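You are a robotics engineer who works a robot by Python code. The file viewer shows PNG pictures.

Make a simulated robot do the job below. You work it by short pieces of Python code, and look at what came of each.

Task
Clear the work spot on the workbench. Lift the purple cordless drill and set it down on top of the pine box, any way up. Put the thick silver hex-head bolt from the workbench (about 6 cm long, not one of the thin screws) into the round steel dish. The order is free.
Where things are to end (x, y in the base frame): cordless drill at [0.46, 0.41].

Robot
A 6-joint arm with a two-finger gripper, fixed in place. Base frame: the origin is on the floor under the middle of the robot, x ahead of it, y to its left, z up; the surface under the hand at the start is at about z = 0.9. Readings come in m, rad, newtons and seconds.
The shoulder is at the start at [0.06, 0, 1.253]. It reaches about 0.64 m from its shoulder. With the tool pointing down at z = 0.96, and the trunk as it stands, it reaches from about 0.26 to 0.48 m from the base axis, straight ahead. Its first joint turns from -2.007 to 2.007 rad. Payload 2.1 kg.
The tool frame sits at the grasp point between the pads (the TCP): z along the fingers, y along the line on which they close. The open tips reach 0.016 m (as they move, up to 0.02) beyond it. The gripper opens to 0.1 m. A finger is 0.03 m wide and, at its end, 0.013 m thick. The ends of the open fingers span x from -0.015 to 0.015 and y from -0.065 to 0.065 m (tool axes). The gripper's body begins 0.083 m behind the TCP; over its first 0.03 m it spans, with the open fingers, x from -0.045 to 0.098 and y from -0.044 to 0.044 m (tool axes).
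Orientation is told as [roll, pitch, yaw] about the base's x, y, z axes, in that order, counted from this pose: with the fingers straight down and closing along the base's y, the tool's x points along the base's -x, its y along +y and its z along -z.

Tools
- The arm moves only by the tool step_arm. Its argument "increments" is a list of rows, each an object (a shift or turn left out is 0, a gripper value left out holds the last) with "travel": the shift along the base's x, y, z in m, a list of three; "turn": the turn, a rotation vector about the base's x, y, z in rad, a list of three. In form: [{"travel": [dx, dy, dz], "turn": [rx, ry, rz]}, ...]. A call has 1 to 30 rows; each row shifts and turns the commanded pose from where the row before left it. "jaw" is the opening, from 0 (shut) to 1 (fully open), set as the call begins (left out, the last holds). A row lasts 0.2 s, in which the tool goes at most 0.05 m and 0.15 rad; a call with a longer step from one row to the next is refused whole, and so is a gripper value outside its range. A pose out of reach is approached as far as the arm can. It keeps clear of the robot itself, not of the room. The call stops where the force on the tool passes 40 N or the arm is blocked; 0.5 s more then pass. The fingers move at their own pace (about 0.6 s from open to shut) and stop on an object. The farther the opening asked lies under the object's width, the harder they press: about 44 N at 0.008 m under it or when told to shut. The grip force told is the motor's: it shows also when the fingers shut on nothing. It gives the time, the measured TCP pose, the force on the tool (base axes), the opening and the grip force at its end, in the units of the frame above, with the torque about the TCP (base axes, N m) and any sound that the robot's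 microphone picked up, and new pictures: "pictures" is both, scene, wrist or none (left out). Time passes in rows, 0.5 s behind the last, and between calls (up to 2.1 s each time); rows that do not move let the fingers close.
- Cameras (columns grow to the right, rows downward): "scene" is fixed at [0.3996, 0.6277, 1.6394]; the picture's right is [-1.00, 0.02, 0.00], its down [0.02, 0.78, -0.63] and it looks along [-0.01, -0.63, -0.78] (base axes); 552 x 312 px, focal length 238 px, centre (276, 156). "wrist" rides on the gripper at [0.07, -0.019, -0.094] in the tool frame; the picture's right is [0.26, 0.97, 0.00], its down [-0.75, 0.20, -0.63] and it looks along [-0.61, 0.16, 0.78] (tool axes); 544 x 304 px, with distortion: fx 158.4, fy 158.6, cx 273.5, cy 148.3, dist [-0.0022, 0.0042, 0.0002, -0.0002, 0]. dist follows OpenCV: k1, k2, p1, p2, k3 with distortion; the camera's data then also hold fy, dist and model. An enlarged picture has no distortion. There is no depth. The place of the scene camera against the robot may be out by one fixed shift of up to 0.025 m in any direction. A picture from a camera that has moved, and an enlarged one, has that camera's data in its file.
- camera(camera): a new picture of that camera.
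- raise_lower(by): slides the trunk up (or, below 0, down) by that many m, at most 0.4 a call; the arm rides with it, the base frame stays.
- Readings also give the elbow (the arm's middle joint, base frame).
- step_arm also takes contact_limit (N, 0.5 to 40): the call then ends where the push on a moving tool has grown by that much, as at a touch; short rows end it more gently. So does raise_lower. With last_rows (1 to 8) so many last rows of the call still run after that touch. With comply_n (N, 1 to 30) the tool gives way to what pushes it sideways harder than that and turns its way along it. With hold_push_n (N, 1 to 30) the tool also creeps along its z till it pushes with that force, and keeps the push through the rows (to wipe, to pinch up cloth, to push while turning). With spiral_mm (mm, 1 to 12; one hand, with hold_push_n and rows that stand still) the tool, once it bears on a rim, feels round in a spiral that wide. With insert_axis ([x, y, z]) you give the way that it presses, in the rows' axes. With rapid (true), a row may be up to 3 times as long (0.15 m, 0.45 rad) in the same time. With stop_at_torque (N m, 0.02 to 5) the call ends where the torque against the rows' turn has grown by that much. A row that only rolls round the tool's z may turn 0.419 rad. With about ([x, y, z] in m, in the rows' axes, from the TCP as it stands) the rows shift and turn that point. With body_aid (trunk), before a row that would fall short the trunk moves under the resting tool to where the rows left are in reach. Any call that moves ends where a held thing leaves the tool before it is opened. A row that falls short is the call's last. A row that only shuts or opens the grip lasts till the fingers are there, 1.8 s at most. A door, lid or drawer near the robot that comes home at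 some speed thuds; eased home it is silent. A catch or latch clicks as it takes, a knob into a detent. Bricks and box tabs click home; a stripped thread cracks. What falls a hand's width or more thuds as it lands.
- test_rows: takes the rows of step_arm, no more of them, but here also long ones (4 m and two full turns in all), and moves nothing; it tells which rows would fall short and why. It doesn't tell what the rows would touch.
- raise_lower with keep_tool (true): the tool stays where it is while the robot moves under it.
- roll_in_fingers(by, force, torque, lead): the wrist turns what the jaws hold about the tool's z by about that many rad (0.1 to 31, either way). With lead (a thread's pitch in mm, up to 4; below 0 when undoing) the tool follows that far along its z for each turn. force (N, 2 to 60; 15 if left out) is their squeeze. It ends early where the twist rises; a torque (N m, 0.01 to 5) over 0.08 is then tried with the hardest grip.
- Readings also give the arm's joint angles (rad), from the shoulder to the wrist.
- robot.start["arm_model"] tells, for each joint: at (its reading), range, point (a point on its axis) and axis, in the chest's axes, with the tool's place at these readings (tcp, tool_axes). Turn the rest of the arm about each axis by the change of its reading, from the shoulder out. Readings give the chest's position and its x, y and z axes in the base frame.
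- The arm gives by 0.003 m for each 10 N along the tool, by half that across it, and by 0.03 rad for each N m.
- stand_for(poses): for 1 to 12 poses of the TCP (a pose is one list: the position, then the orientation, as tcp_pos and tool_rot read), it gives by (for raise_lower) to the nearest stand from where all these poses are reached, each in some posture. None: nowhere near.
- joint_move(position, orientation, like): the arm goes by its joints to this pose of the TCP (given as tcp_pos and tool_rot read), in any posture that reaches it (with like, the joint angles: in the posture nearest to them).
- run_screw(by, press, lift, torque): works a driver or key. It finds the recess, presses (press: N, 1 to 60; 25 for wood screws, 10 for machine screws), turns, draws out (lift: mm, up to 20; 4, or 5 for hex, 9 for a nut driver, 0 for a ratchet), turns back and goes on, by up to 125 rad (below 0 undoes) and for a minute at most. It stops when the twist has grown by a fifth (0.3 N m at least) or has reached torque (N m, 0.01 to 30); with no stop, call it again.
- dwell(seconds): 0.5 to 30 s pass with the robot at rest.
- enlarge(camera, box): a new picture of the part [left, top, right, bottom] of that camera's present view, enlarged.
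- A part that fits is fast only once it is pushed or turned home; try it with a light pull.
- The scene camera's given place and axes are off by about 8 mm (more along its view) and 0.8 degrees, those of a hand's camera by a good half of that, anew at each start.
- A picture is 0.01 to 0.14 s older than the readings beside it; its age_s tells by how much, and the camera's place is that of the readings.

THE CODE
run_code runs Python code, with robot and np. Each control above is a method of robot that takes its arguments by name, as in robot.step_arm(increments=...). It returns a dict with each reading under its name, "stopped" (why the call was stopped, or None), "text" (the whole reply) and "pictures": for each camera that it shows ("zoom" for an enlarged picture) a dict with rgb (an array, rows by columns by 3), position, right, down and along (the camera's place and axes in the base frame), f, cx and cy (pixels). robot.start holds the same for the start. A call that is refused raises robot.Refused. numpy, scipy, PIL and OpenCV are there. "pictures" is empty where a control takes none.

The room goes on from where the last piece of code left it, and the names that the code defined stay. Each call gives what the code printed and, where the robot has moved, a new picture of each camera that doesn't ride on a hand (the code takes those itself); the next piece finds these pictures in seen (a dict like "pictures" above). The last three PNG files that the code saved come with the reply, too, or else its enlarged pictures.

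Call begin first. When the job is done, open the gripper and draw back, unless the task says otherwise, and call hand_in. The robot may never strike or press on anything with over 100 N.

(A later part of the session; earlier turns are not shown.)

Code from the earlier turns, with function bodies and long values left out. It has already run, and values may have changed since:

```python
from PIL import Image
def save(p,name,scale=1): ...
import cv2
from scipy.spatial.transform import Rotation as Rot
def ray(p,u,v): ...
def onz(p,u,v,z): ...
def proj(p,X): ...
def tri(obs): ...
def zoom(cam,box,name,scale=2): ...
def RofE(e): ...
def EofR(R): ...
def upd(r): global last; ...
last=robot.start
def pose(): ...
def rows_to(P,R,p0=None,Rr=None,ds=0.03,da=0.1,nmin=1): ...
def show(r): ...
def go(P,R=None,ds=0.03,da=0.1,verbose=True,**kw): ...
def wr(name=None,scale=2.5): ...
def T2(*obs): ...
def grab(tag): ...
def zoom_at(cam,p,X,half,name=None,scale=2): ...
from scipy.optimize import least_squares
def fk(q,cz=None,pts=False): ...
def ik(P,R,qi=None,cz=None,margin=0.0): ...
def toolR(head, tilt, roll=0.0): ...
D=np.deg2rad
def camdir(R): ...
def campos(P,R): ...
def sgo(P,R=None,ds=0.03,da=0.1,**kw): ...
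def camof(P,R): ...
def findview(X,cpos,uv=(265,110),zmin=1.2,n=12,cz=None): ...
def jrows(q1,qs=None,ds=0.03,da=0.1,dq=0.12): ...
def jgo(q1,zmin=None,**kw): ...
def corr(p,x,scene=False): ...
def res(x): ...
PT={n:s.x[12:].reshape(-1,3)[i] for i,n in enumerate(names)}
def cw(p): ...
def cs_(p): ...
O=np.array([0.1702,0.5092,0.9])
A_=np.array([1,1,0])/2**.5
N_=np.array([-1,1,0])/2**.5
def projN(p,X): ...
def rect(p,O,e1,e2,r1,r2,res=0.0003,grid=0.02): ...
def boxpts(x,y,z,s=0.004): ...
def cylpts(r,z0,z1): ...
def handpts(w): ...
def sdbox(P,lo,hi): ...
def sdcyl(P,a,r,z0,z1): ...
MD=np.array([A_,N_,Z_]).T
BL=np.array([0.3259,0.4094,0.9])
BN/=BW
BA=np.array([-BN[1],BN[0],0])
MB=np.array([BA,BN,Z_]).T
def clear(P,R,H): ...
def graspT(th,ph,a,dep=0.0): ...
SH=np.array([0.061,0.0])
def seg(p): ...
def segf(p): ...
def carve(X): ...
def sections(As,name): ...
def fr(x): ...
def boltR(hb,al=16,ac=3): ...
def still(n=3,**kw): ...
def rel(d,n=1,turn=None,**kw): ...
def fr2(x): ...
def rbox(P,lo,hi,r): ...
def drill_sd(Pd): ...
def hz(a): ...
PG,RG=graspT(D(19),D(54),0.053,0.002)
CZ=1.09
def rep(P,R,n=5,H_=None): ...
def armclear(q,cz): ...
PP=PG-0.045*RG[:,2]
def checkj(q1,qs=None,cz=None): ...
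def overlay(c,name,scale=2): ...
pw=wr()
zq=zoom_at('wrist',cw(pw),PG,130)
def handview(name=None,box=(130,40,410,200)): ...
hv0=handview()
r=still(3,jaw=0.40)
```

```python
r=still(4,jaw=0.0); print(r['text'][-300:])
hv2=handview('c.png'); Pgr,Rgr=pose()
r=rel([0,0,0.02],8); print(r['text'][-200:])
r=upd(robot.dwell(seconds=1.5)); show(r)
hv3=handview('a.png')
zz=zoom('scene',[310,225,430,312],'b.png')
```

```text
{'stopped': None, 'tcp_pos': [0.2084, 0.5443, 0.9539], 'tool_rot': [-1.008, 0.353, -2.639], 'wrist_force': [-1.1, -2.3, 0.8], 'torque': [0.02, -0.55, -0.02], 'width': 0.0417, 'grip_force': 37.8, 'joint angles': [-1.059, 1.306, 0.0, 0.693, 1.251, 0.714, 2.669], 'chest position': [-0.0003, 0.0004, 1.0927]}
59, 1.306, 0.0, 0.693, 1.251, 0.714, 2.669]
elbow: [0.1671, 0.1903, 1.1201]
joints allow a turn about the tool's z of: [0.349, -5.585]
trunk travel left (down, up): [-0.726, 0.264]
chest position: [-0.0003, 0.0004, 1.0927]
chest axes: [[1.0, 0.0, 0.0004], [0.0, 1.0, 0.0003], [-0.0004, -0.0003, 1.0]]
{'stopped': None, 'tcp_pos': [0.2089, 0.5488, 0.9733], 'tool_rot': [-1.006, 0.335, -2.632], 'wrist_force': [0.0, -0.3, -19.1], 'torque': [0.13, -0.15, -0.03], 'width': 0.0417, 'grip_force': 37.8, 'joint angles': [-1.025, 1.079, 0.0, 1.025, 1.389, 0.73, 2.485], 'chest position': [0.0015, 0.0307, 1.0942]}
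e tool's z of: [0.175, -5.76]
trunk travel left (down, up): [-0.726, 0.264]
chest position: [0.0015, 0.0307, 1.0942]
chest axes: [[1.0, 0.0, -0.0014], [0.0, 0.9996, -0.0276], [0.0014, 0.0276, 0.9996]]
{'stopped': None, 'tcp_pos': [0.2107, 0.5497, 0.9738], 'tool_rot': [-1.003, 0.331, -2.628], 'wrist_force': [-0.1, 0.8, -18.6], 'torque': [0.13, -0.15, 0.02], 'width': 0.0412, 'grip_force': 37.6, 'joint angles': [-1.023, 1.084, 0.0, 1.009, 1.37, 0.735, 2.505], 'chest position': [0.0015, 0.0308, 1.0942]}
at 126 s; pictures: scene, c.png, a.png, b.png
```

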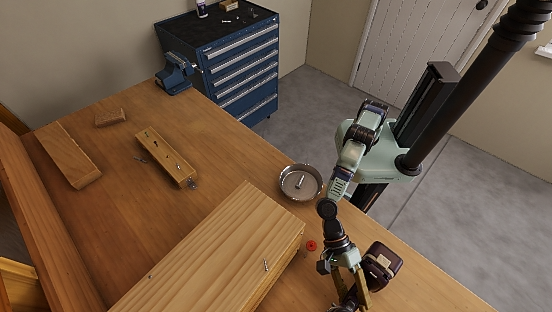

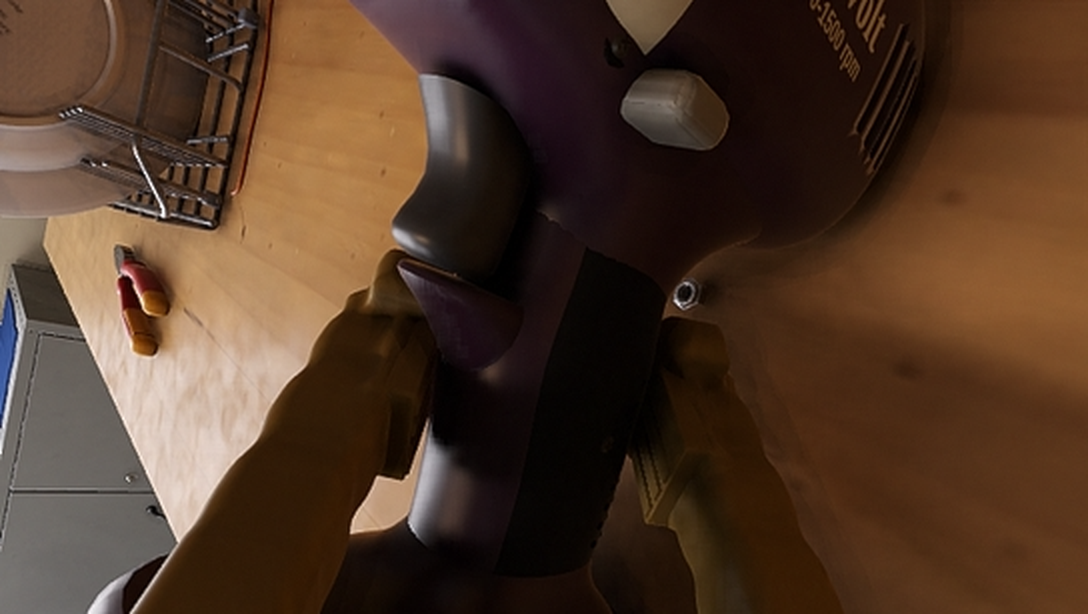

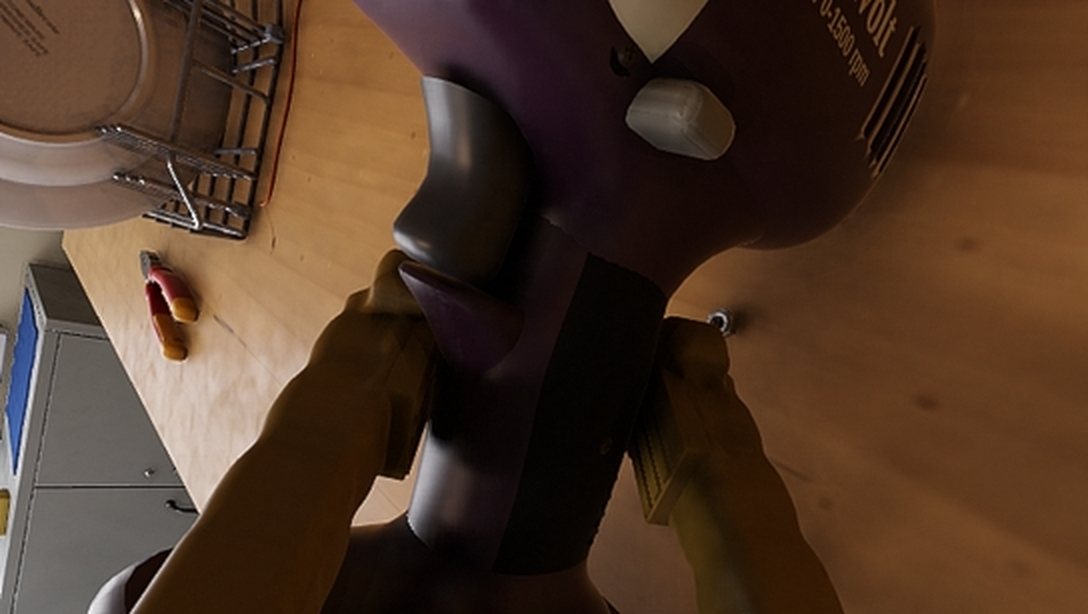

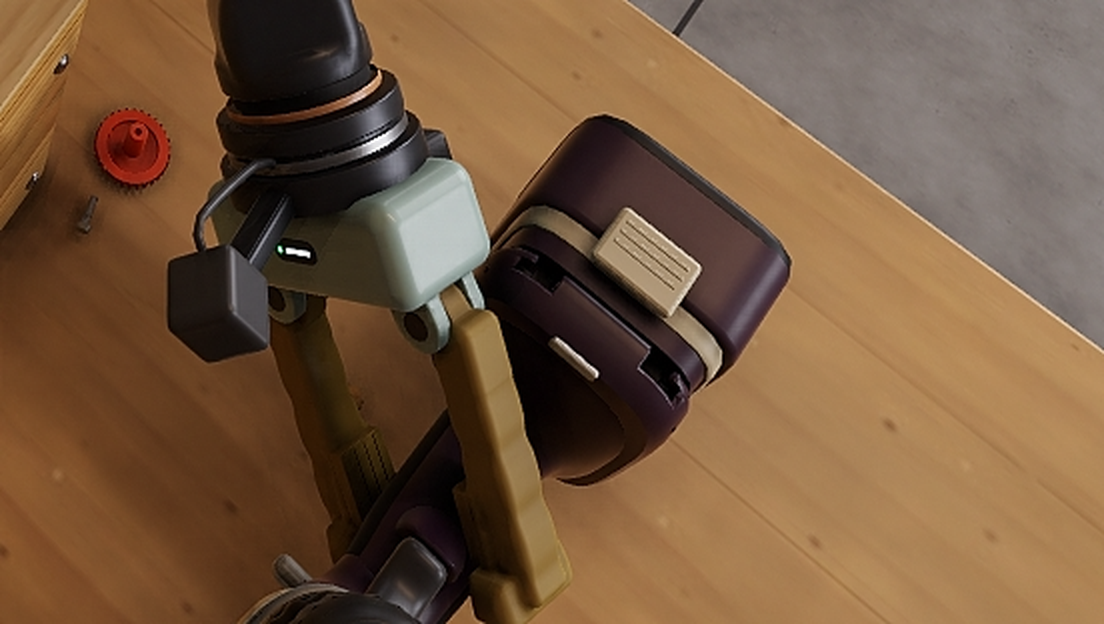

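```python
def show(r):
    print({k:r.get(k) for k in ['stopped','tcp_pos','tool_rot','wrist_force','torque','width','grip_force','joint angles','chest position']},'lean',r['chest axes'][2] if 'chest axes' in r else None)
    for l in r['text'].split('\n'):
        if any(s in l.lower() for s in ('sound','heard','click','thud','microph')): print('   >>',l)
r=upd(robot.dwell(seconds=2)); show(r)
hv4=handview()
def flow(a,b,box):
    g=lambda p:cv2.GaussianBlur(cv2.cvtColor(np.asarray(p['rgb']).astype(np.uint8),cv2.COLOR_RGB2GRAY).astype(np.float32),(0,0),0.8)
    A,B=g(a),g(b);x0,y0,x1,y1=box
    m=cv2.matchTemplate(B[max(0,y0-15):y1+15,max(0,x0-15):x1+15],A[y0:y1,x0:x1],cv2.TM_CCOEFF_NORMED)
    _,v,_,l=cv2.minMaxLoc(m); return (l[0]-min(15,x0),l[1]-min(15,y0),round(v,2))
def slip(a,b): return [flow(a,b,bx) for bx in [(305,30,370,85),(190,95,250,150),(415,15,470,90),(290,210,318,235)]]
print(slip(hv2,hv3),slip(hv3,hv4))
r=upd(robot.raise_lower(by=0.06,contact_limit=12)); show(r)
hv5=handview('a.png'); print(slip(hv4,hv5))
```

```text
{'stopped': None, 'tcp_pos': [0.2107, 0.5497, 0.9739], 'tool_rot': [-1.003, 0.331, -2.628], 'wrist_force': [-0.2, 0.4, -17.6], 'torque': [0.12, -0.14, 0.01], 'width': 0.0412, 'grip_force': 37.6, 'joint angles': [-1.023, 1.084, 0.0, 1.009, 1.37, 0.735, 2.505], 'chest position': [0.0015, 0.0308, 1.0942]} lean [0.0014, 0.0277, 0.9996]
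[(3, 5, 0.99), (0, 1, 0.99), (4, 2, 0.66), (-1, -1, 0.98)] [(0, 0, 1.0), (0, 0, 1.0), (0, 0, 1.0), (0, 0, 1.0)]
{'stopped': None, 'tcp_pos': [0.2115, 0.5502, 1.0347], 'tool_rot': [-1.007, 0.331, -2.633], 'wrist_force': [-0.1, -0.9, -19.1], 'torque': [0.14, -0.13, 0.02], 'width': 0.0412, 'grip_force': 38.0, 'joint angles': [-1.018, 1.061, 0.0, 1.04, 1.384, 0.738, 2.487], 'chest position': [0.0012, 0.0333, 1.1506]} lean [0.0014, 0.0288, 0.9996]
[(0, 0, 0.99), (0, 0, 1.0), (0, 0, 0.8), (0, 0, 1.0)]
at 132 s; pictures: scene, a.png
```

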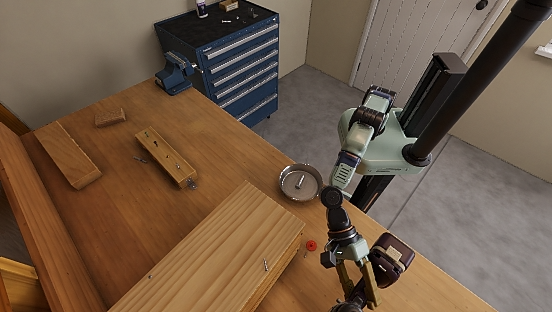

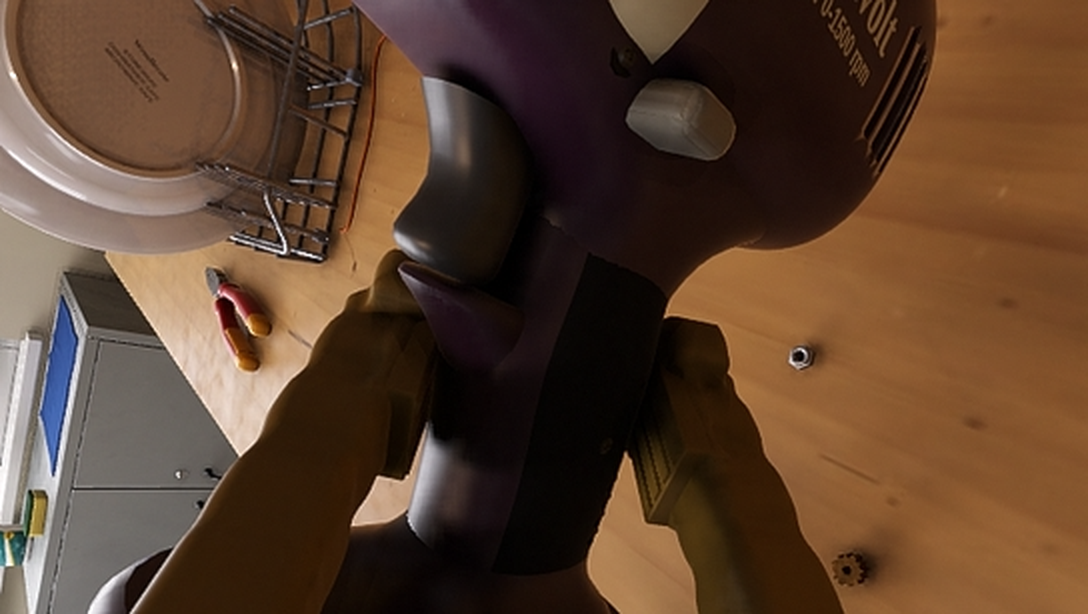

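```python
r=upd(robot.raise_lower(by=0.09,contact_limit=12)); show(r)
if not r['stopped'] and r['chest axes'][2][1]<0.035:
    r=upd(robot.raise_lower(by=0.085,contact_limit=12)); show(r)
hv6=handview(); print(slip(hv4,hv6))
pw=wr('w.png',2)
```

```text
{'stopped': None, 'tcp_pos': [0.2113, 0.5501, 1.1226], 'tool_rot': [-1.007, 0.329, -2.63], 'wrist_force': [0.0, -0.6, -18.9], 'torque': [0.11, -0.17, 0.04], 'width': 0.0412, 'grip_force': 38.0, 'joint angles': [-1.011, 1.045, 0.0, 1.079, 1.407, 0.744, 2.452], 'chest position': [0.0018, 0.0377, 1.2428]} lean [0.0014, 0.0308, 0.9995]
{'stopped': None, 'tcp_pos': [0.2112, 0.5495, 1.2081], 'tool_rot': [-1.003, 0.328, -2.626], 'wrist_force': [0.2, 0.1, -19.2], 'torque': [0.14, -0.18, -0.03], 'width': 0.0412, 'grip_force': 37.3, 'joint angles': [-1.004, 1.019, 0.0, 1.127, 1.426, 0.745, 2.417], 'chest position': [0.0022, 0.044, 1.3274]} lean [0.0013, 0.033, 0.9995]
[(1, 1, 0.99), (0, 1, 0.94), (1, 0, 0.77), (0, 0, 0.99)]
at 144 s; pictures: scene, w.png
```

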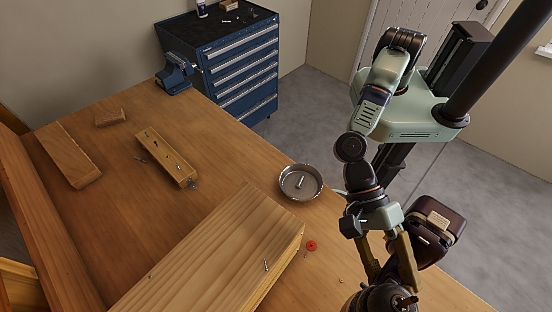

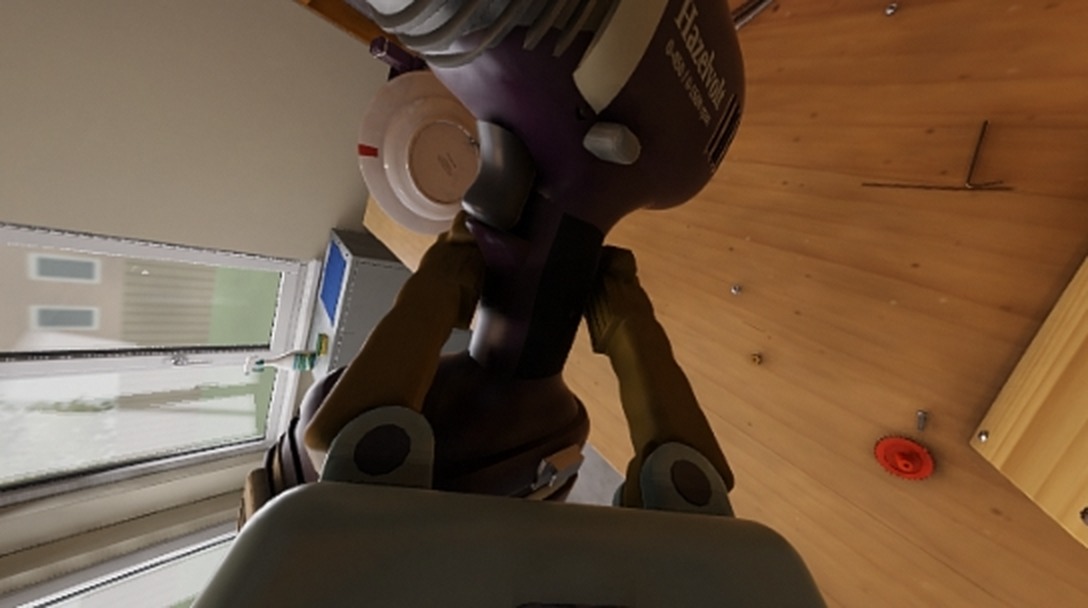

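```python
COMd=O+0.042*A_; COMd[2]=0.9
def placeT(head,off_along=0.0,off_across=0.0):
    Rz=Rot.from_euler('z',D(head-45)).as_matrix()
    C=np.array([0.46,0.41,1.089])+off_along*BA+off_across*BN
    return C+Rz@(PG-COMd),Rz@RG,(lambda X:C+(np.array(X)-COMd)@Rz.T)
foot=np.array([O+a*A_+n*N_ for a,n in [(-0.076,0.026),(-0.076,-0.026),(-0.032,0.026),(-0.032,-0.026),(0.135,0)]])
for head in (12,8,5,2):
  for off in (0,0.01,0.018):
    P,R,Tf=placeT(head,off,-0.003)
    q,e=ik(P,R,[-0.6,1.3,0,0.7,1.0,0.6,2.7],cz=1.29)
    print(head,off,'reach %.3f'%np.linalg.norm((P-0.22*R[:,2])[:2]-SH),q,round(e,4),np.round(((Tf(foot)-BL)@MB)[:,:2]*1000).astype(int).tolist())
```

```text
12 0 reach 0.422 [-0.5745  1.448   0.      0.4385  1.1279  0.6801  2.8814] 0.0 [[10, 6], [-23, 47], [44, 34], [12, 74], [159, 158]]
12 0.01 reach 0.431 [-0.5872  1.5248  0.      0.2837  1.0471  0.6863  2.9939] 0.0065 [[20, 6], [-13, 47], [54, 34], [22, 74], [169, 158]]
12 0.018 reach 0.439 [-0.5976  1.5273  0.      0.2837  1.0515  0.6588  2.9941] 0.0126 [[28, 6], [-5, 47], [62, 34], [30, 74], [177, 158]]
8 0 reach 0.413 [-0.5981  1.3166  0.      0.7161  1.3168  0.5484  2.6943] 0.0 [[16, 1], [-19, 40], [49, 31], [14, 69], [155, 163]]
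8 0.01 reach 0.423 [-0.6048  1.4779  0.      0.3762  1.0611  0.6094  3.002 ] 0.0001 [[26, 1], [-9, 40], [59, 31], [24, 69], [165, 163]]
8 0.018 reach 0.430 [-0.614   1.4894  0.      0.3617  1.0668  0.5864  3.002 ] 0.0063 [[34, 1], [-1, 40], [67, 31], [32, 69], [173, 163]]
5 0 reach 0.407 [-0.6173  1.2635  0.      0.8296  1.4344  0.4747  2.5984] 0.0 [[22, -2], [-15, 34], [52, 29], [15, 66], [151, 166]]
5 0.01 reach 0.417 [-0.6236  1.3608  0.      0.6222  1.2312  0.4953  2.831 ] 0.0 [[32, -2], [-5, 34], [62, 29], [25, 66], [161, 166]]
5 0.018 reach 0.425 [-0.6296  1.4504  0.      0.439   1.0856  0.5221  3.002 ] 0.0025 [[40, -2], [3, 34], [70, 29], [33, 66], [169, 166]]
2 0 reach 0.402 [-0.6378  1.2239  0.      0.9148  1.5586  0.4091  2.5028] 0.0 [[27, -6], [-12, 29], [56, 27], [17, 62], [148, 170]]
2 0.01 reach 0.412 [-0.6437  1.3028  0.      0.7454  1.354   0.4144  2.7292] 0.0 [[37, -6], [-2, 29], [66, 27], [27, 62], [158, 170]]
2 0.018 reach 0.419 [-0.6482  1.3995  0.      0.5405  1.1289  0.4458  2.9786] 0.0 [[45, -6], [6, 29], [74, 27], [35, 62], [166, 170]]
at 144 s; pictures: none, as the robot has not moved
```

```python
PF,RF,TfF=placeT(5,0.008,0.0); print(PF,EofR(RF))
p0,R0_=pose()
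a0=np.arctan2(p0[1],p0[0]-0.061); a1=np.arctan2(PF[1],PF[0]-0.061)
def arc(s,rad,z=1.208):
    a=a0+(a1-a0)*s
    return np.array([0.061+rad*np.cos(a),rad*np.sin(a),z]),Rot.from_euler('z',D(-40*s)).as_matrix()@RG
for s_,rad in [(0.12,0.545),(0.3,0.535),(0.5,0.535)]:
    r=sgo(*arc(s_,rad),ds=0.006,da=0.02)
    if r is None or r['stopped']: break
    h=handview(); sl=slip(hv4,h); print(sl)
    if max(abs(sl[0][0]),abs(sl[0][1]))>6: break
```

```text
[0.4754 0.4155 1.1435] [-1.0139  0.3452  2.9452]
{'stopped': None, 'tcp_pos': [0.237, 0.5163, 1.2077], 'tool_rot': [-1.02, 0.355, -2.737], 'wrist_force': [-0.6, 0.1, -18.0], 'torque': [0.14, -0.16, 0.02], 'width': 0.0412, 'grip_force': 37.4, 'joint angles': [-0.953, 0.929, 0.0, 1.363, 1.644, 0.695, 2.168], 'chest position': [0.0029, 0.0316, 1.3266]} lean [0.0015, 0.0241, 0.9997]
[(1, 2, 0.99), (0, 1, 0.91), (1, 0, 0.78), (0, 0, 0.99)]
{'stopped': None, 'tcp_pos': [0.2797, 0.4859, 1.2067], 'tool_rot': [-1.017, 0.342, -2.849], 'wrist_force': [0.7, 1.0, -19.0], 'torque': [0.06, -0.17, -0.03], 'width': 0.0412, 'grip_force': 37.1, 'joint angles': [-0.862, 0.909, 0.0, 1.407, 1.674, 0.681, 2.154], 'chest position': [0.0021, 0.0235, 1.3268]} lean [0.0018, 0.0175, 0.9998]
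[(2, 2, 0.98), (1, 2, 0.87), (1, 1, 0.8), (0, 0, 0.99)]
{'stopped': None, 'tcp_pos': [0.3277, 0.461, 1.2107], 'tool_rot': [-1.014, 0.348, -2.991], 'wrist_force': [-0.1, 0.1, -19.0], 'torque': [0.11, -0.2, -0.02], 'width': 0.0412, 'grip_force': 37.2, 'joint angles': [-0.789, 0.902, 0.0, 1.412, 1.719, 0.623, 2.149], 'chest position': [0.0013, 0.0156, 1.327]} lean [0.002, 0.0124, 0.9999]
[(2, 3, 0.97), (0, 2, 0.91), (2, 0, 0.86), (0, 0, 0.98)]
at 153 s; pictures: scene, 247_zoom.png, 250_zoom.png, 253_zoom.png
```

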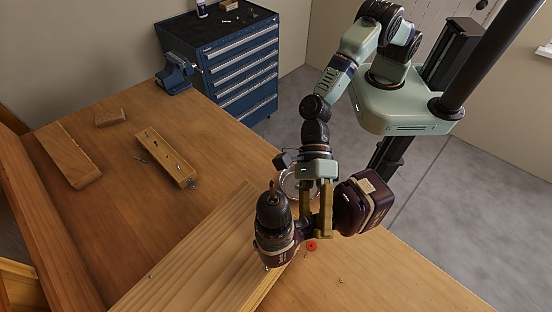

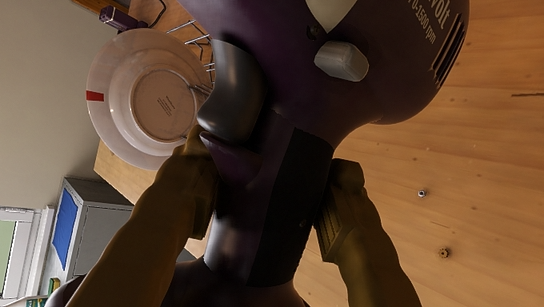

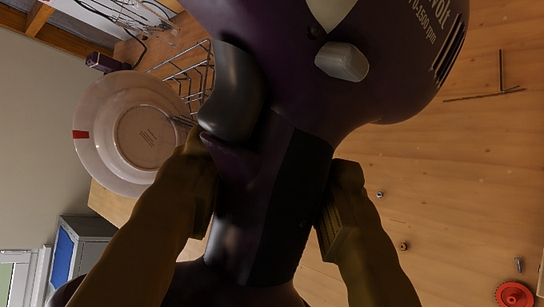

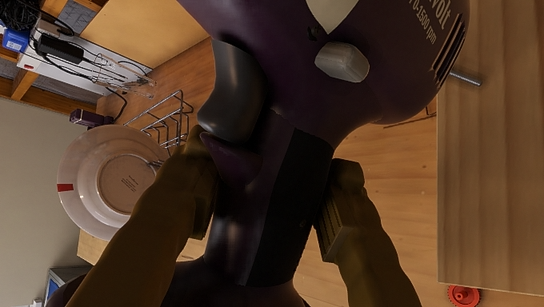

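```python
r=sgo(*arc(0.8,0.55),ds=0.007,da=0.025)
if r and not r['stopped']:
    r=sgo([PF[0],PF[1],1.195],RF,ds=0.006,da=0.02)
hv7=handview(); print(slip(hv4,hv7),slip(hv0,hv7))
pw=wr('w.png',2)
zt=zoom('scene',[170,140,350,290],'b.png')
```

```text
{'stopped': None, 'tcp_pos': [0.4061, 0.4266, 1.2061], 'tool_rot': [-1.016, 0.343, 3.084], 'wrist_force': [-0.4, 0.3, -19.5], 'torque': [0.04, -0.22, 0.01], 'width': 0.0412, 'grip_force': 36.8, 'joint angles': [-0.675, 0.991, 0.0, 1.255, 1.686, 0.545, 2.264], 'chest position': [0.0027, 0.0071, 1.3255]} lean [0.0028, 0.0057, 1.0]
{'stopped': None, 'tcp_pos': [0.476, 0.4157, 1.1969], 'tool_rot': [-1.012, 0.354, 2.946], 'wrist_force': [-0.2, 0.2, -18.3], 'torque': [-0.01, -0.23, -0.01], 'width': 0.0412, 'grip_force': 36.5, 'joint angles': [-0.611, 1.229, 0.0, 0.798, 1.321, 0.489, 2.716], 'chest position': [0.0042, 0.0059, 1.326]} lean [0.0033, 0.0045, 1.0]
[(5, 8, 0.95), (-1, 4, 0.84), (4, 1, 0.7), (-1, -1, 0.96)] [(15, 14, 0.92), (2, 5, 0.81), (-9, 4, 0.55), (-7, 15, 0.95)]
at 160 s; pictures: scene, w.png, b.png
```

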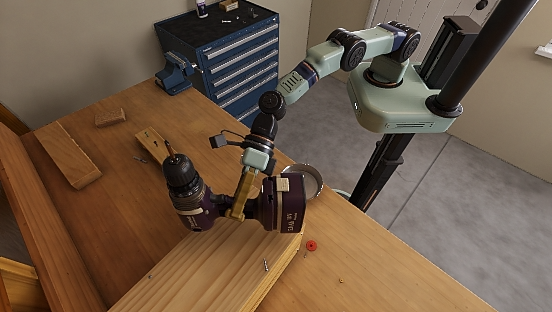

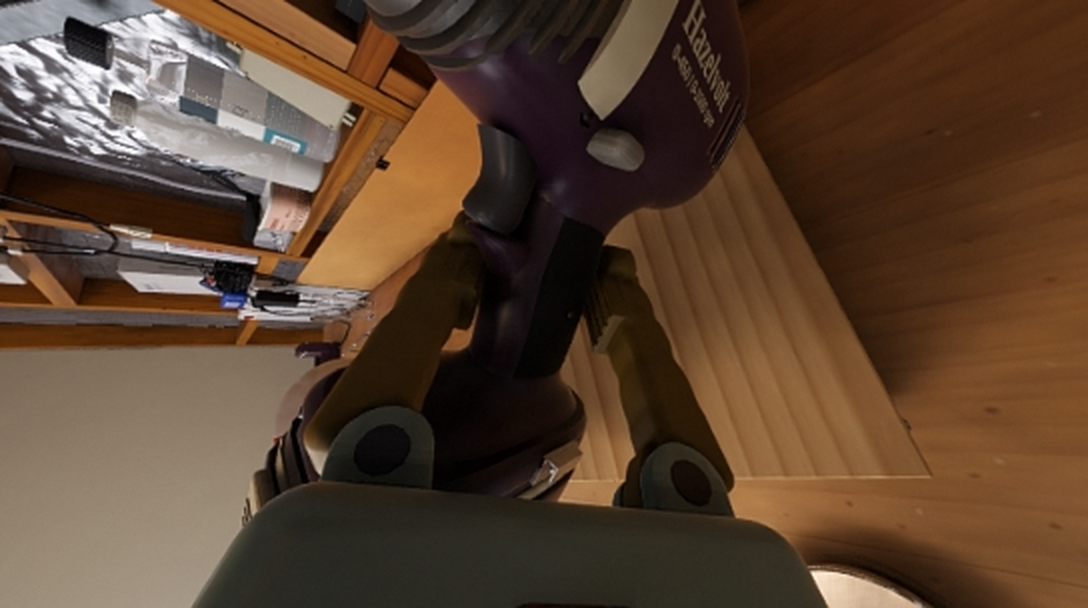

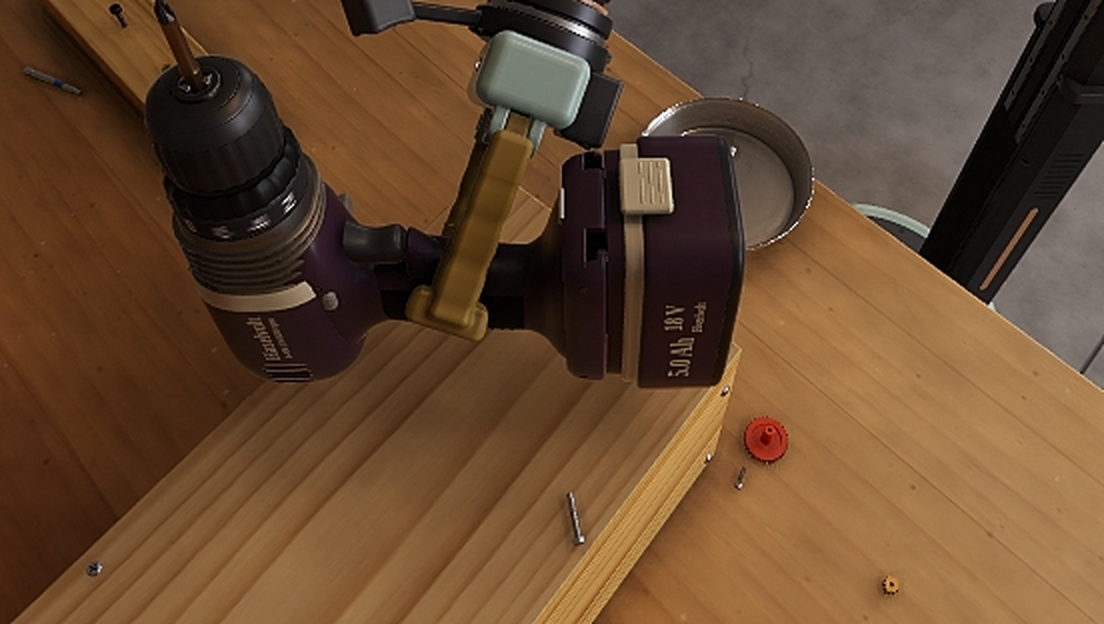

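```python
zt=zoom('scene',[140,125,330,250],'b.png')
a=np.hstack([np.asarray(hv0['rgb']),np.asarray(hv7['rgb'])]).astype(float)
Image.fromarray((255*(a/255)**0.55).astype(np.uint8)).resize((544*3,int(307*1.5)),Image.LANCZOS).save('a.png')
c=cs_(zt); p,R=pose()
Tn=lambda X: p+R@RG.T@(X-PG)
for n in ['tip','led','b1','b2','b3','b4']: print(n,proj(c,Tn(PT[n]))*2)
```

```text
tip [169.5817 141.953 ]
led [681.3168 322.0498]
b1 [806.9946 261.8503]
b2 [817.4903 325.969 ]
b3 [756.4863 330.3304]
b4 [746.8736 266.2671]
at 160 s; pictures: b.png, a.png
```

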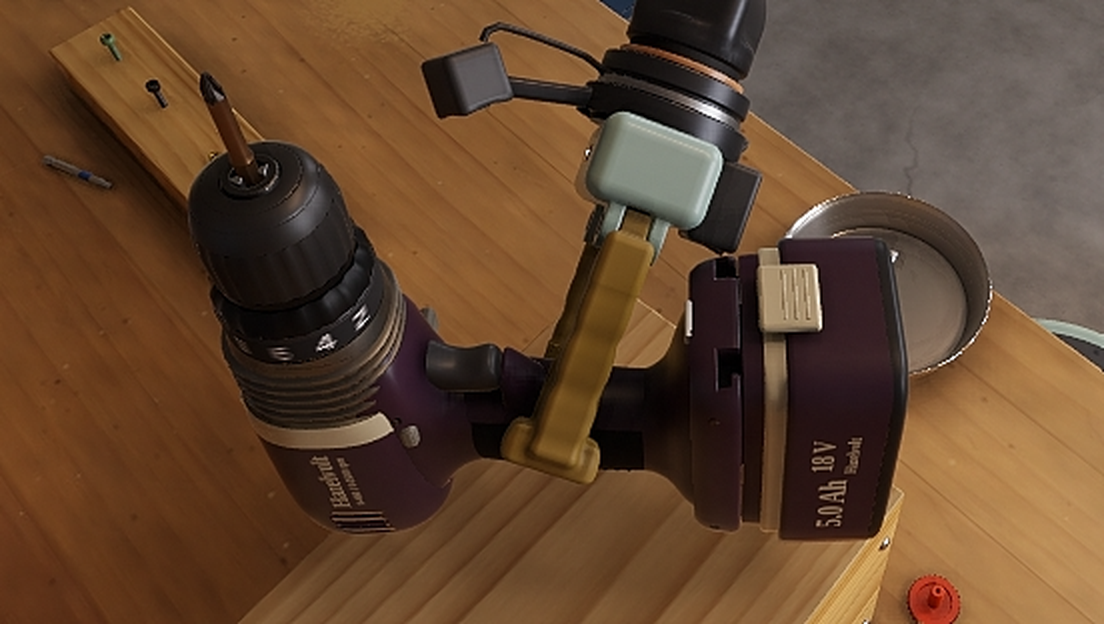

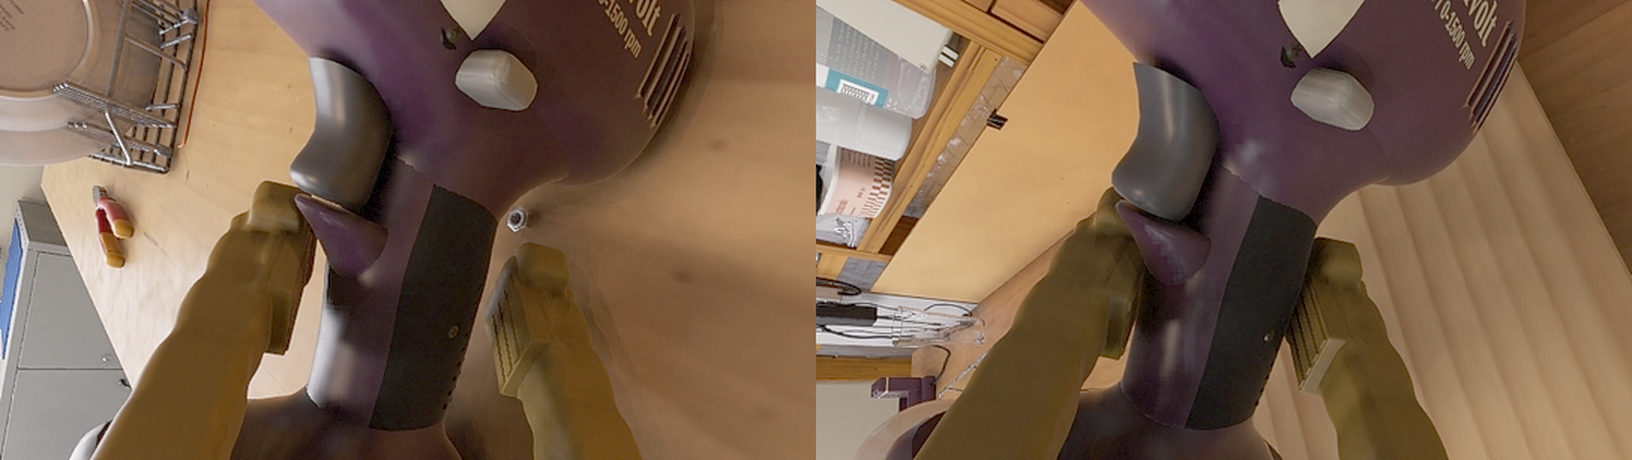

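```python
def onn(c,u,v,n):
    o,d=ray(c,u,v); return o+d*((O+n*N_-o)@N_)/(d@N_)
c0=cw(hv0); c7=cw(hv7)
W=[((471,42),(1312-816,58),-0.028),((453,331),(1269-816,337),-0.0175),((432,184),(1258-816,196),-0.013),((309,57),(1134-816,63),-0.0),((371,428),(1189-816,426),-0.012),((497,65),(1335-816,93),-0.033),((296,196),(1118-816,201),0.0),((643,100),(1470-816,105),-0.028)]
obs=[(c7,onn(c0,a[0]/1.5,a[1]/1.5,n),np.array(b)/1.5,0.6) for a,b,n in W]
for n,uv in dict(tip=(205,72),led=(689,318),b1=(816,265),b2=(822,328),b3=(763,330),b4=(759,265)).items(): obs.append((cs_(zt),PT[n],np.array(uv)/2,0.5))
p,R=pose()
def Tx(x,X): return p+x[:3]+Rot.from_rotvec(x[3:6]).as_matrix()@R@RG.T@(X-PG)
def fr3(x): return np.r_[np.concatenate([(proj(c,Tx(x,X)+(x[6:9] if i>=len(W) else 0))-uv)*w for i,(c,X,uv,w) in enumerate(obs)]),x[6:9]/0.002]
s=least_squares(fr3,np.zeros(9),loss='soft_l1',x_scale=0.01); print(s.x,np.round(s.fun,1))
xs=s.x
Rdr=Rot.from_rotvec(xs[3:6]).as_matrix()@R@RG.T@MD
print('drill axes a,n,z\n',Rdr.T, 'slip deg',np.degrees(Rdr.T@xs[3:6]))
pts=np.array([O+a*A_+n*N_ for a,n in [(-0.076,0.026),(-0.076,-0.026),(-0.032,0.026),(-0.032,-0.026),(0.135,0)]])
print(np.array([Tx(xs,X) for X in pts]))
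```

```text
[ 0.0002 -0.0017  0.0003  0.0717 -0.0303 -0.0723 -0.0005 -0.0001  0.0013] [-0.3  2.4  0.2 -1.1 -0.5 -0.8  0.1 -0.1 -1.1  0.1  1.  -0.7 -0.2  2.1
  0.3 -0.1  0.3  0.8 -0.3 -0.4  0.3  0.3  0.2 -0.  -0.3 -0.7 -0.5  0.2
 -0.2 -0.1  0.7]
drill axes a,n,z
 [[ 0.999   0.0134  0.0418]
 [-0.0161  0.9977  0.0658]
 [-0.0408 -0.0664  0.997 ]] slip deg [ 3.9083 -2.0679 -4.1811]
[[0.35   0.4434 1.1393]
 [0.3508 0.3915 1.1359]
 [0.3939 0.4439 1.1412]
 [0.3948 0.3921 1.1378]
 [0.5612 0.4202 1.1465]]
at 160 s; pictures: none, as the robot has not moved
```

```python
def plan(head,off,acr,xs,p,R):
    Rdr=Rot.from_rotvec(xs[3:6]).as_matrix()@R@RG.T@MD
    Rt=Rot.from_euler('z',D(head)).as_matrix(); dR=Rt@Rdr.T
    Cnow=p+xs[:3]+Rot.from_rotvec(xs[3:6]).as_matrix()@R@RG.T@(COMd-PG)
    C=np.array([0.46,0.41,1.089])+off*BA+acr*BN
    P=C+dR@(p-Cnow); R2=dR@R
    ft=C+(foot-COMd)@MD@Rt.T
    return P,R2,np.round(((ft-BL)@MB)[:,:2]*1000).astype(int).tolist()
for head,off in [(4,0.004),(3,0.006),(2,0.006),(2,0.009),(0,0.01)]:
    P,R2,ft=plan(head,off,-0.001,xs,p,R); q,e=ik(P,R2,cz=1.29)
    print(head,off,P,'reach %.3f'%np.linalg.norm((P-0.22*R2[:,2])[:2]-SH),q,round(e,4),ft)
PF,RF,ft=plan(2,0.007,-0.001,xs,p,R)
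r=sgo([PF[0],PF[1],p[2]],RF,ds=0.003,da=0.012)
r=upd(robot.raise_lower(by=-0.032,contact_limit=6)); show(r)
hv8=handview(); print(slip(hv7,hv8))
zt=zoom('scene',[150,135,340,260],'b.png')
```

```text
4 0.004 [0.4717 0.4146 1.1431] reach 0.425 [-0.6098  1.3698  0.      0.5459  1.025   0.5877  3.002 ] 0.0044 [[27, -1], [-10, 34], [58, 30], [20, 66], [154, 169]]
3 0.006 [0.473  0.4159 1.1431] reach 0.426 [-0.6167  1.3615  0.      0.5657  1.0341  0.5612  3.002 ] 0.0049 [[31, -3], [-7, 33], [61, 30], [23, 65], [155, 170]]
2 0.006 [0.473  0.4158 1.1431] reach 0.424 [-0.6223  1.3473  0.      0.5939  1.042   0.5377  3.002 ] 0.0042 [[33, -4], [-6, 31], [62, 29], [23, 64], [154, 172]]
2 0.009 [0.4749 0.4181 1.1431] reach 0.427 [-0.6244  1.3572  0.      0.5793  1.0444  0.5336  3.002 ] 0.0063 [[36, -4], [-3, 31], [65, 29], [26, 64], [157, 172]]
0 0.01 [0.4756 0.4185 1.1431] reach 0.424 [-0.6364  1.3343  0.      0.6272  1.062   0.4858  3.002 ] 0.0057 [[41, -6], [1, 28], [69, 28], [29, 62], [155, 174]]
{'stopped': None, 'tcp_pos': [0.4721, 0.4129, 1.1976], 'tool_rot': [-0.941, 0.323, 2.988], 'wrist_force': [0.7, 0.6, -19.4], 'torque': [0.0, -0.23, 0.03], 'width': 0.0408, 'grip_force': 35.5, 'joint angles': [-0.613, 1.239, 0.0, 0.705, 1.044, 0.548, 3.0], 'chest position': [0.0043, 0.0057, 1.3255]} lean [0.003, 0.005, 1.0]
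{'stopped': None, 'tcp_pos': [0.4719, 0.4143, 1.1659], 'tool_rot': [-0.941, 0.323, 2.986], 'wrist_force': [-0.7, 0.6, -19.2], 'torque': [0.0, -0.22, -0.01], 'width': 0.0408, 'grip_force': 35.3, 'joint angles': [-0.614, 1.253, 0.0, 0.695, 1.049, 0.545, 2.995], 'chest position': [0.0033, 0.0057, 1.2951]} lean [0.0032, 0.0048, 1.0]
[(1, 2, 1.0), (1, 1, 0.97), (1, 1, 0.92), (0, 0, 0.99)]
at 164 s; pictures: scene, b.png
```

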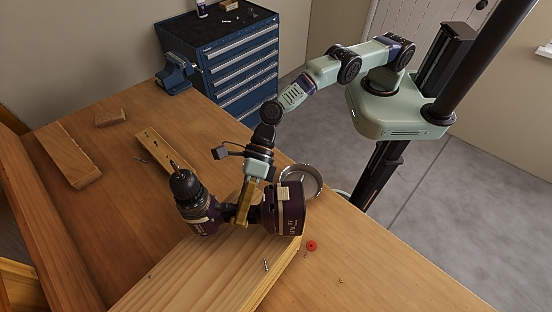

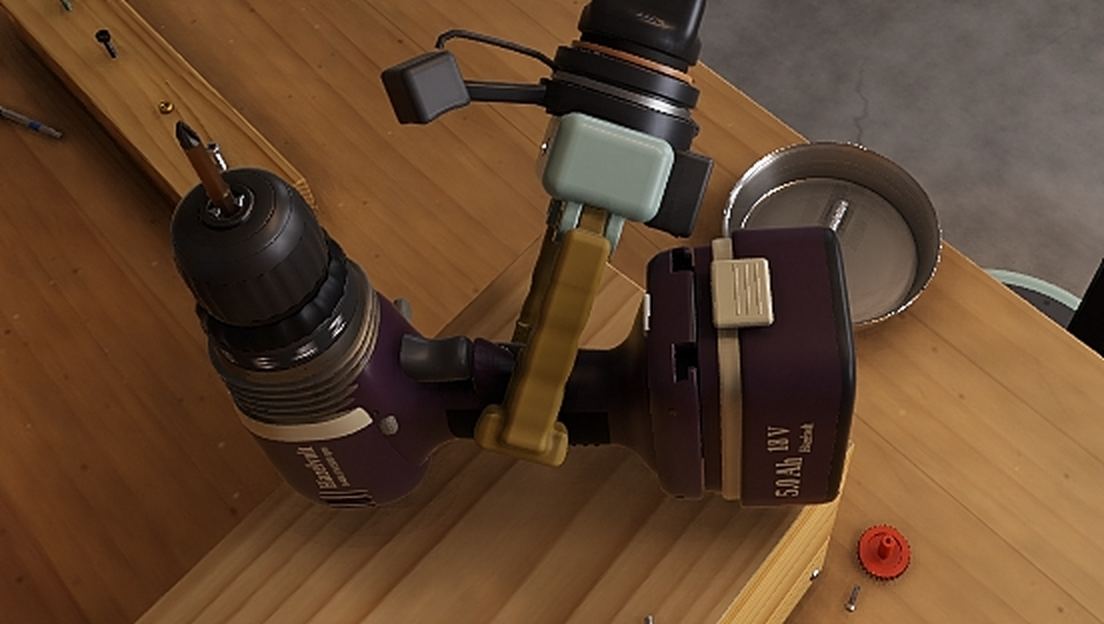

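```python
p,R=pose()
Pt=np.array([p[0]-0.002,p[1]-0.002,1.15])
for cz_ in (1.295,1.285): print(ik(np.array([Pt[0],Pt[1],1.143]),R,cz=cz_))
r=sgo(Pt,R,ds=0.003,contact_limit=6)
if r and not r['stopped']:
    r=rel([0,0,-0.012],12,contact_limit=6)
r=upd(robot.dwell(seconds=0.6)); show(r)
hv9=handview(); print(slip(hv7,hv9))
zt=zoom('scene',[150,140,340,265],'b.png')
```

```text
(array([-0.6194,  1.3541,  0.    ,  0.5967,  1.0448,  0.5422,  3.002 ]), 0.00016338449287097188)
(array([-0.6193,  1.3128,  0.    ,  0.6356,  1.0454,  0.5419,  3.002 ]), 0.0008551562334916351)
{'stopped': None, 'tcp_pos': [0.4694, 0.411, 1.149], 'tool_rot': [-0.94, 0.325, 2.984], 'wrist_force': [0.0, -0.7, -18.6], 'torque': [0.0, -0.23, 0.01], 'width': 0.0408, 'grip_force': 35.6, 'joint angles': [-0.614, 1.269, 0.0, 0.744, 1.148, 0.515, 2.88], 'chest position': [0.0034, 0.0053, 1.2951]} lean [0.0032, 0.0045, 1.0]
{'stopped': "stopped in row 7: the force on the tool changed by as much as was asked; the commanded pose now lies on the row's line, as far along as the tool got", 'tcp_pos': [0.4695, 0.411, 1.1458], 'tool_rot': [-0.938, 0.326, 2.987], 'wrist_force': [0.1, 0.6, -16.7], 'torque': [-0.07, -0.18, 0.0], 'width': 0.0408, 'grip_force': 35.2, 'joint angles': [-0.616, 1.286, 0.0, 0.723, 1.133, 0.515, 2.896], 'chest position': [0.0036, 0.0035, 1.2962]} lean [0.0027, 0.0029, 1.0]
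{'stopped': None, 'tcp_pos': [0.4695, 0.4109, 1.1458], 'tool_rot': [-0.939, 0.322, 2.984], 'wrist_force': [-0.1, 0.1, -16.2], 'torque': [-0.05, -0.17, 0.02], 'width': 0.0408, 'grip_force': 35.5, 'joint angles': [-0.616, 1.283, 0.0, 0.731, 1.147, 0.513, 2.883], 'chest position': [0.0038, 0.0036, 1.2963]} lean [0.0028, 0.0029, 1.0]
[(2, 3, 1.0), (0, 1, 0.98), (1, 1, 0.76), (0, 0, 0.9)]
at 168 s; pictures: scene, b.png
```

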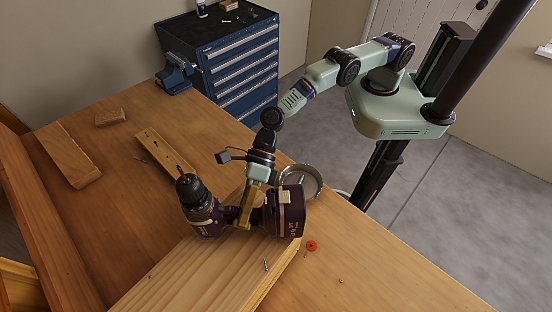

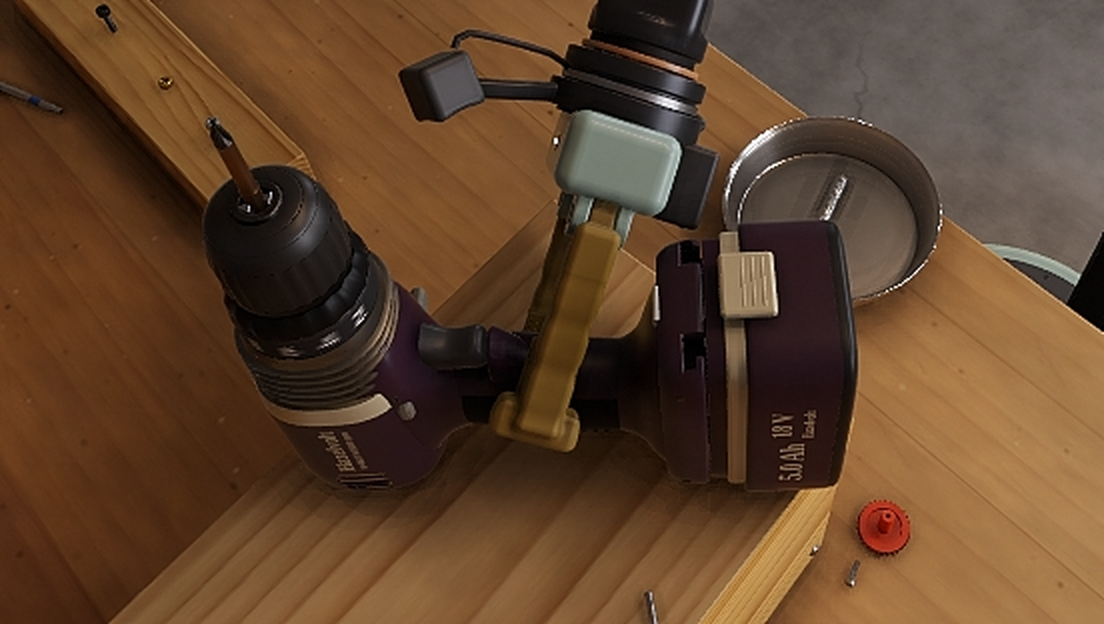

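```python
for i in range(12):
    r=upd(robot.step_arm(increments=[dict(travel=[0,0,-0.00075])]*2+[dict(travel=[0,0,0])]*3))
    print(i,r['stopped'],r['tcp_pos'],r['tool_rot'],r['wrist_force'],r['torque'],r['width'],r['joint angles'][6],r['chest axes'][2])
    if r['stopped'] or r['wrist_force'][2]>-2.0 or np.hypot(*r['wrist_force'][:2])>8: break
hv10=handview(); print(slip(hv7,hv10))
zt=zoom('scene',[150,140,340,265],'b.png')
pw=wr('w.png',2)
```

```text
0 None [0.4681, 0.4112, 1.1448] [-0.941, 0.323, 2.985] [2.4, 2.1, -9.8] [-0.03, -0.1, -0.01] 0.0408 2.878 [0.0023, 0.0025, 1.0]
1 None [0.4679, 0.4109, 1.1448] [-0.941, 0.323, 2.985] [1.6, 1.5, -5.6] [-0.08, -0.12, 0.01] 0.0408 2.885 [0.0018, 0.0021, 1.0]
2 None [0.4678, 0.4108, 1.1448] [-0.942, 0.323, 2.983] [3.1, 3.1, -2.9] [-0.07, -0.04, -0.01] 0.0408 2.883 [0.0015, 0.0019, 1.0]
3 None [0.4679, 0.4094, 1.1465] [-0.944, 0.322, 2.982] [3.3, 3.6, -0.9] [-0.07, 0.05, 0.0] 0.0408 2.88 [0.0014, 0.0018, 1.0]
[(2, 3, 0.99), (0, 1, 0.98), (1, 1, 0.78), (0, 0, 0.91)]
at 173 s; pictures: scene, b.png, w.png
```

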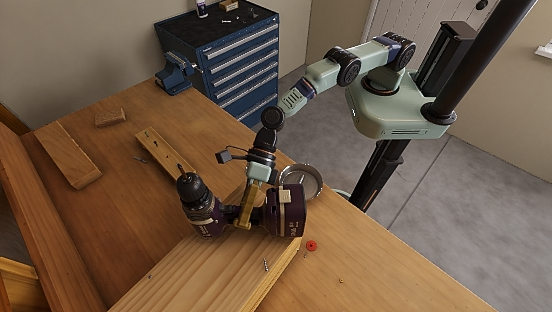

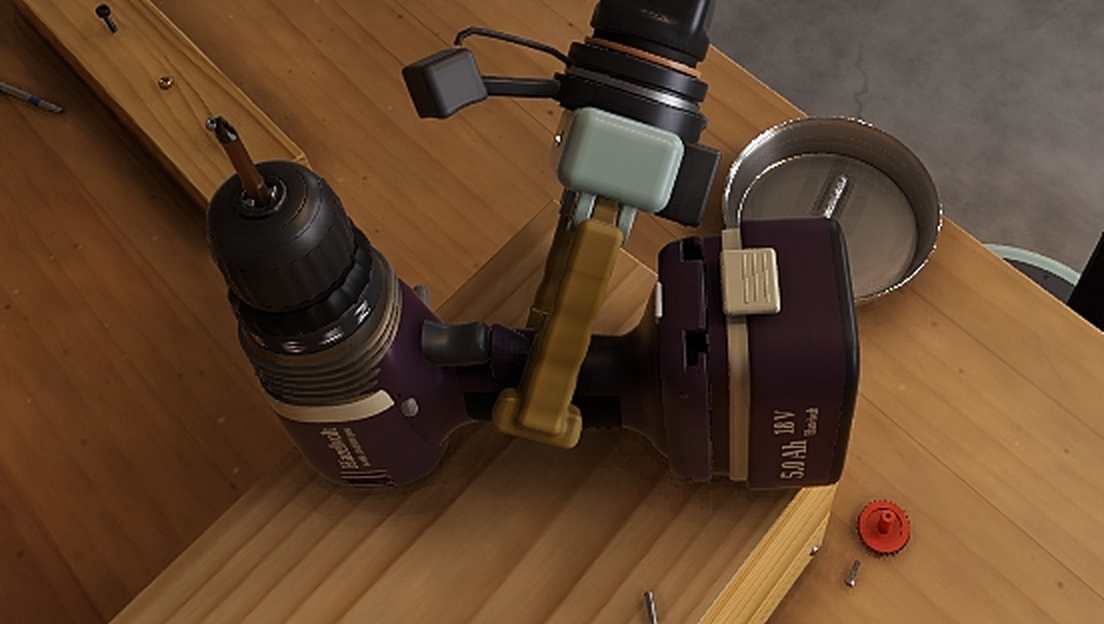

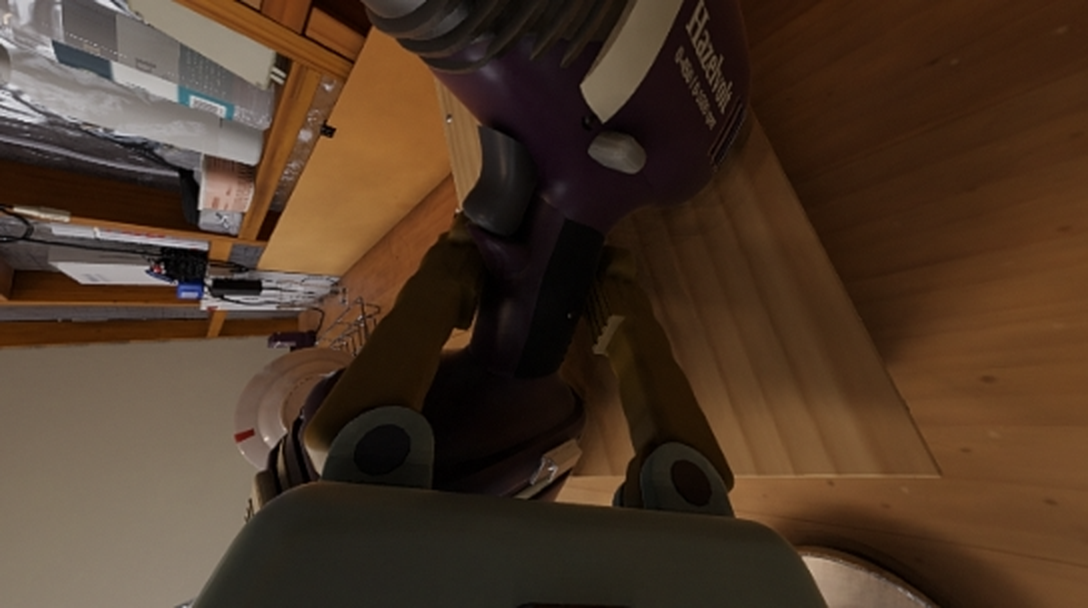

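```python
r=still(3,jaw=0.385)
r=still(3,jaw=0.44)
r=still(3,jaw=0.55)
r=upd(robot.dwell(seconds=1)); show(r)
hv11=handview('a.png')
zt=zoom('scene',[150,140,340,265],'b.png')
```

```text
{'stopped': None, 'tcp_pos': [0.4673, 0.4085, 1.1458], 'tool_rot': [-0.925, 0.322, 2.988], 'wrist_force': [0.5, -0.2, -15.9], 'torque': [-0.05, 0.04, 0.02], 'width': 0.0408, 'grip_force': 11.4, 'joint angles': [-0.618, 1.255, 0.0, 0.775, 1.143, 0.504, 2.878], 'chest position': [0.0036, 0.0036, 1.2963]} lean [0.0029, 0.003, 1.0]
{'stopped': None, 'tcp_pos': [0.4649, 0.4052, 1.1482], 'tool_rot': [-0.936, 0.327, 2.982], 'wrist_force': [-1.8, -1.4, -2.5], 'torque': [-0.01, 0.04, -0.02], 'width': 0.0441, 'grip_force': 1.7, 'joint angles': [-0.618, 1.258, 0.0, 0.775, 1.164, 0.501, 2.859], 'chest position': [0.0003, -0.0008, 1.2975]} lean [0.0004, -0.0001, 1.0]
{'stopped': None, 'tcp_pos': [0.4629, 0.4059, 1.1466], 'tool_rot': [-0.927, 0.33, 2.986], 'wrist_force': [0.1, -0.6, 0.3], 'torque': [-0.01, 0.02, 0.03], 'width': 0.0546, 'grip_force': 0.1, 'joint angles': [-0.62, 1.257, 0.0, 0.773, 1.14, 0.499, 2.88], 'chest position': [-0.0001, -0.0003, 1.2974]} lean [0.0, 0.0003, 1.0]
{'stopped': None, 'tcp_pos': [0.4631, 0.4058, 1.1466], 'tool_rot': [-0.927, 0.33, 2.986], 'wrist_force': [1.0, -0.3, -0.1], 'torque': [0.0, -0.01, 0.02], 'width': 0.0546, 'grip_force': 0.0, 'joint angles': [-0.62, 1.257, 0.0, 0.773, 1.14, 0.499, 2.882], 'chest position': [0.0, -0.0003, 1.2974]} lean [0.0001, 0.0003, 1.0]
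at 178 s; pictures: scene, a.png, b.png
```

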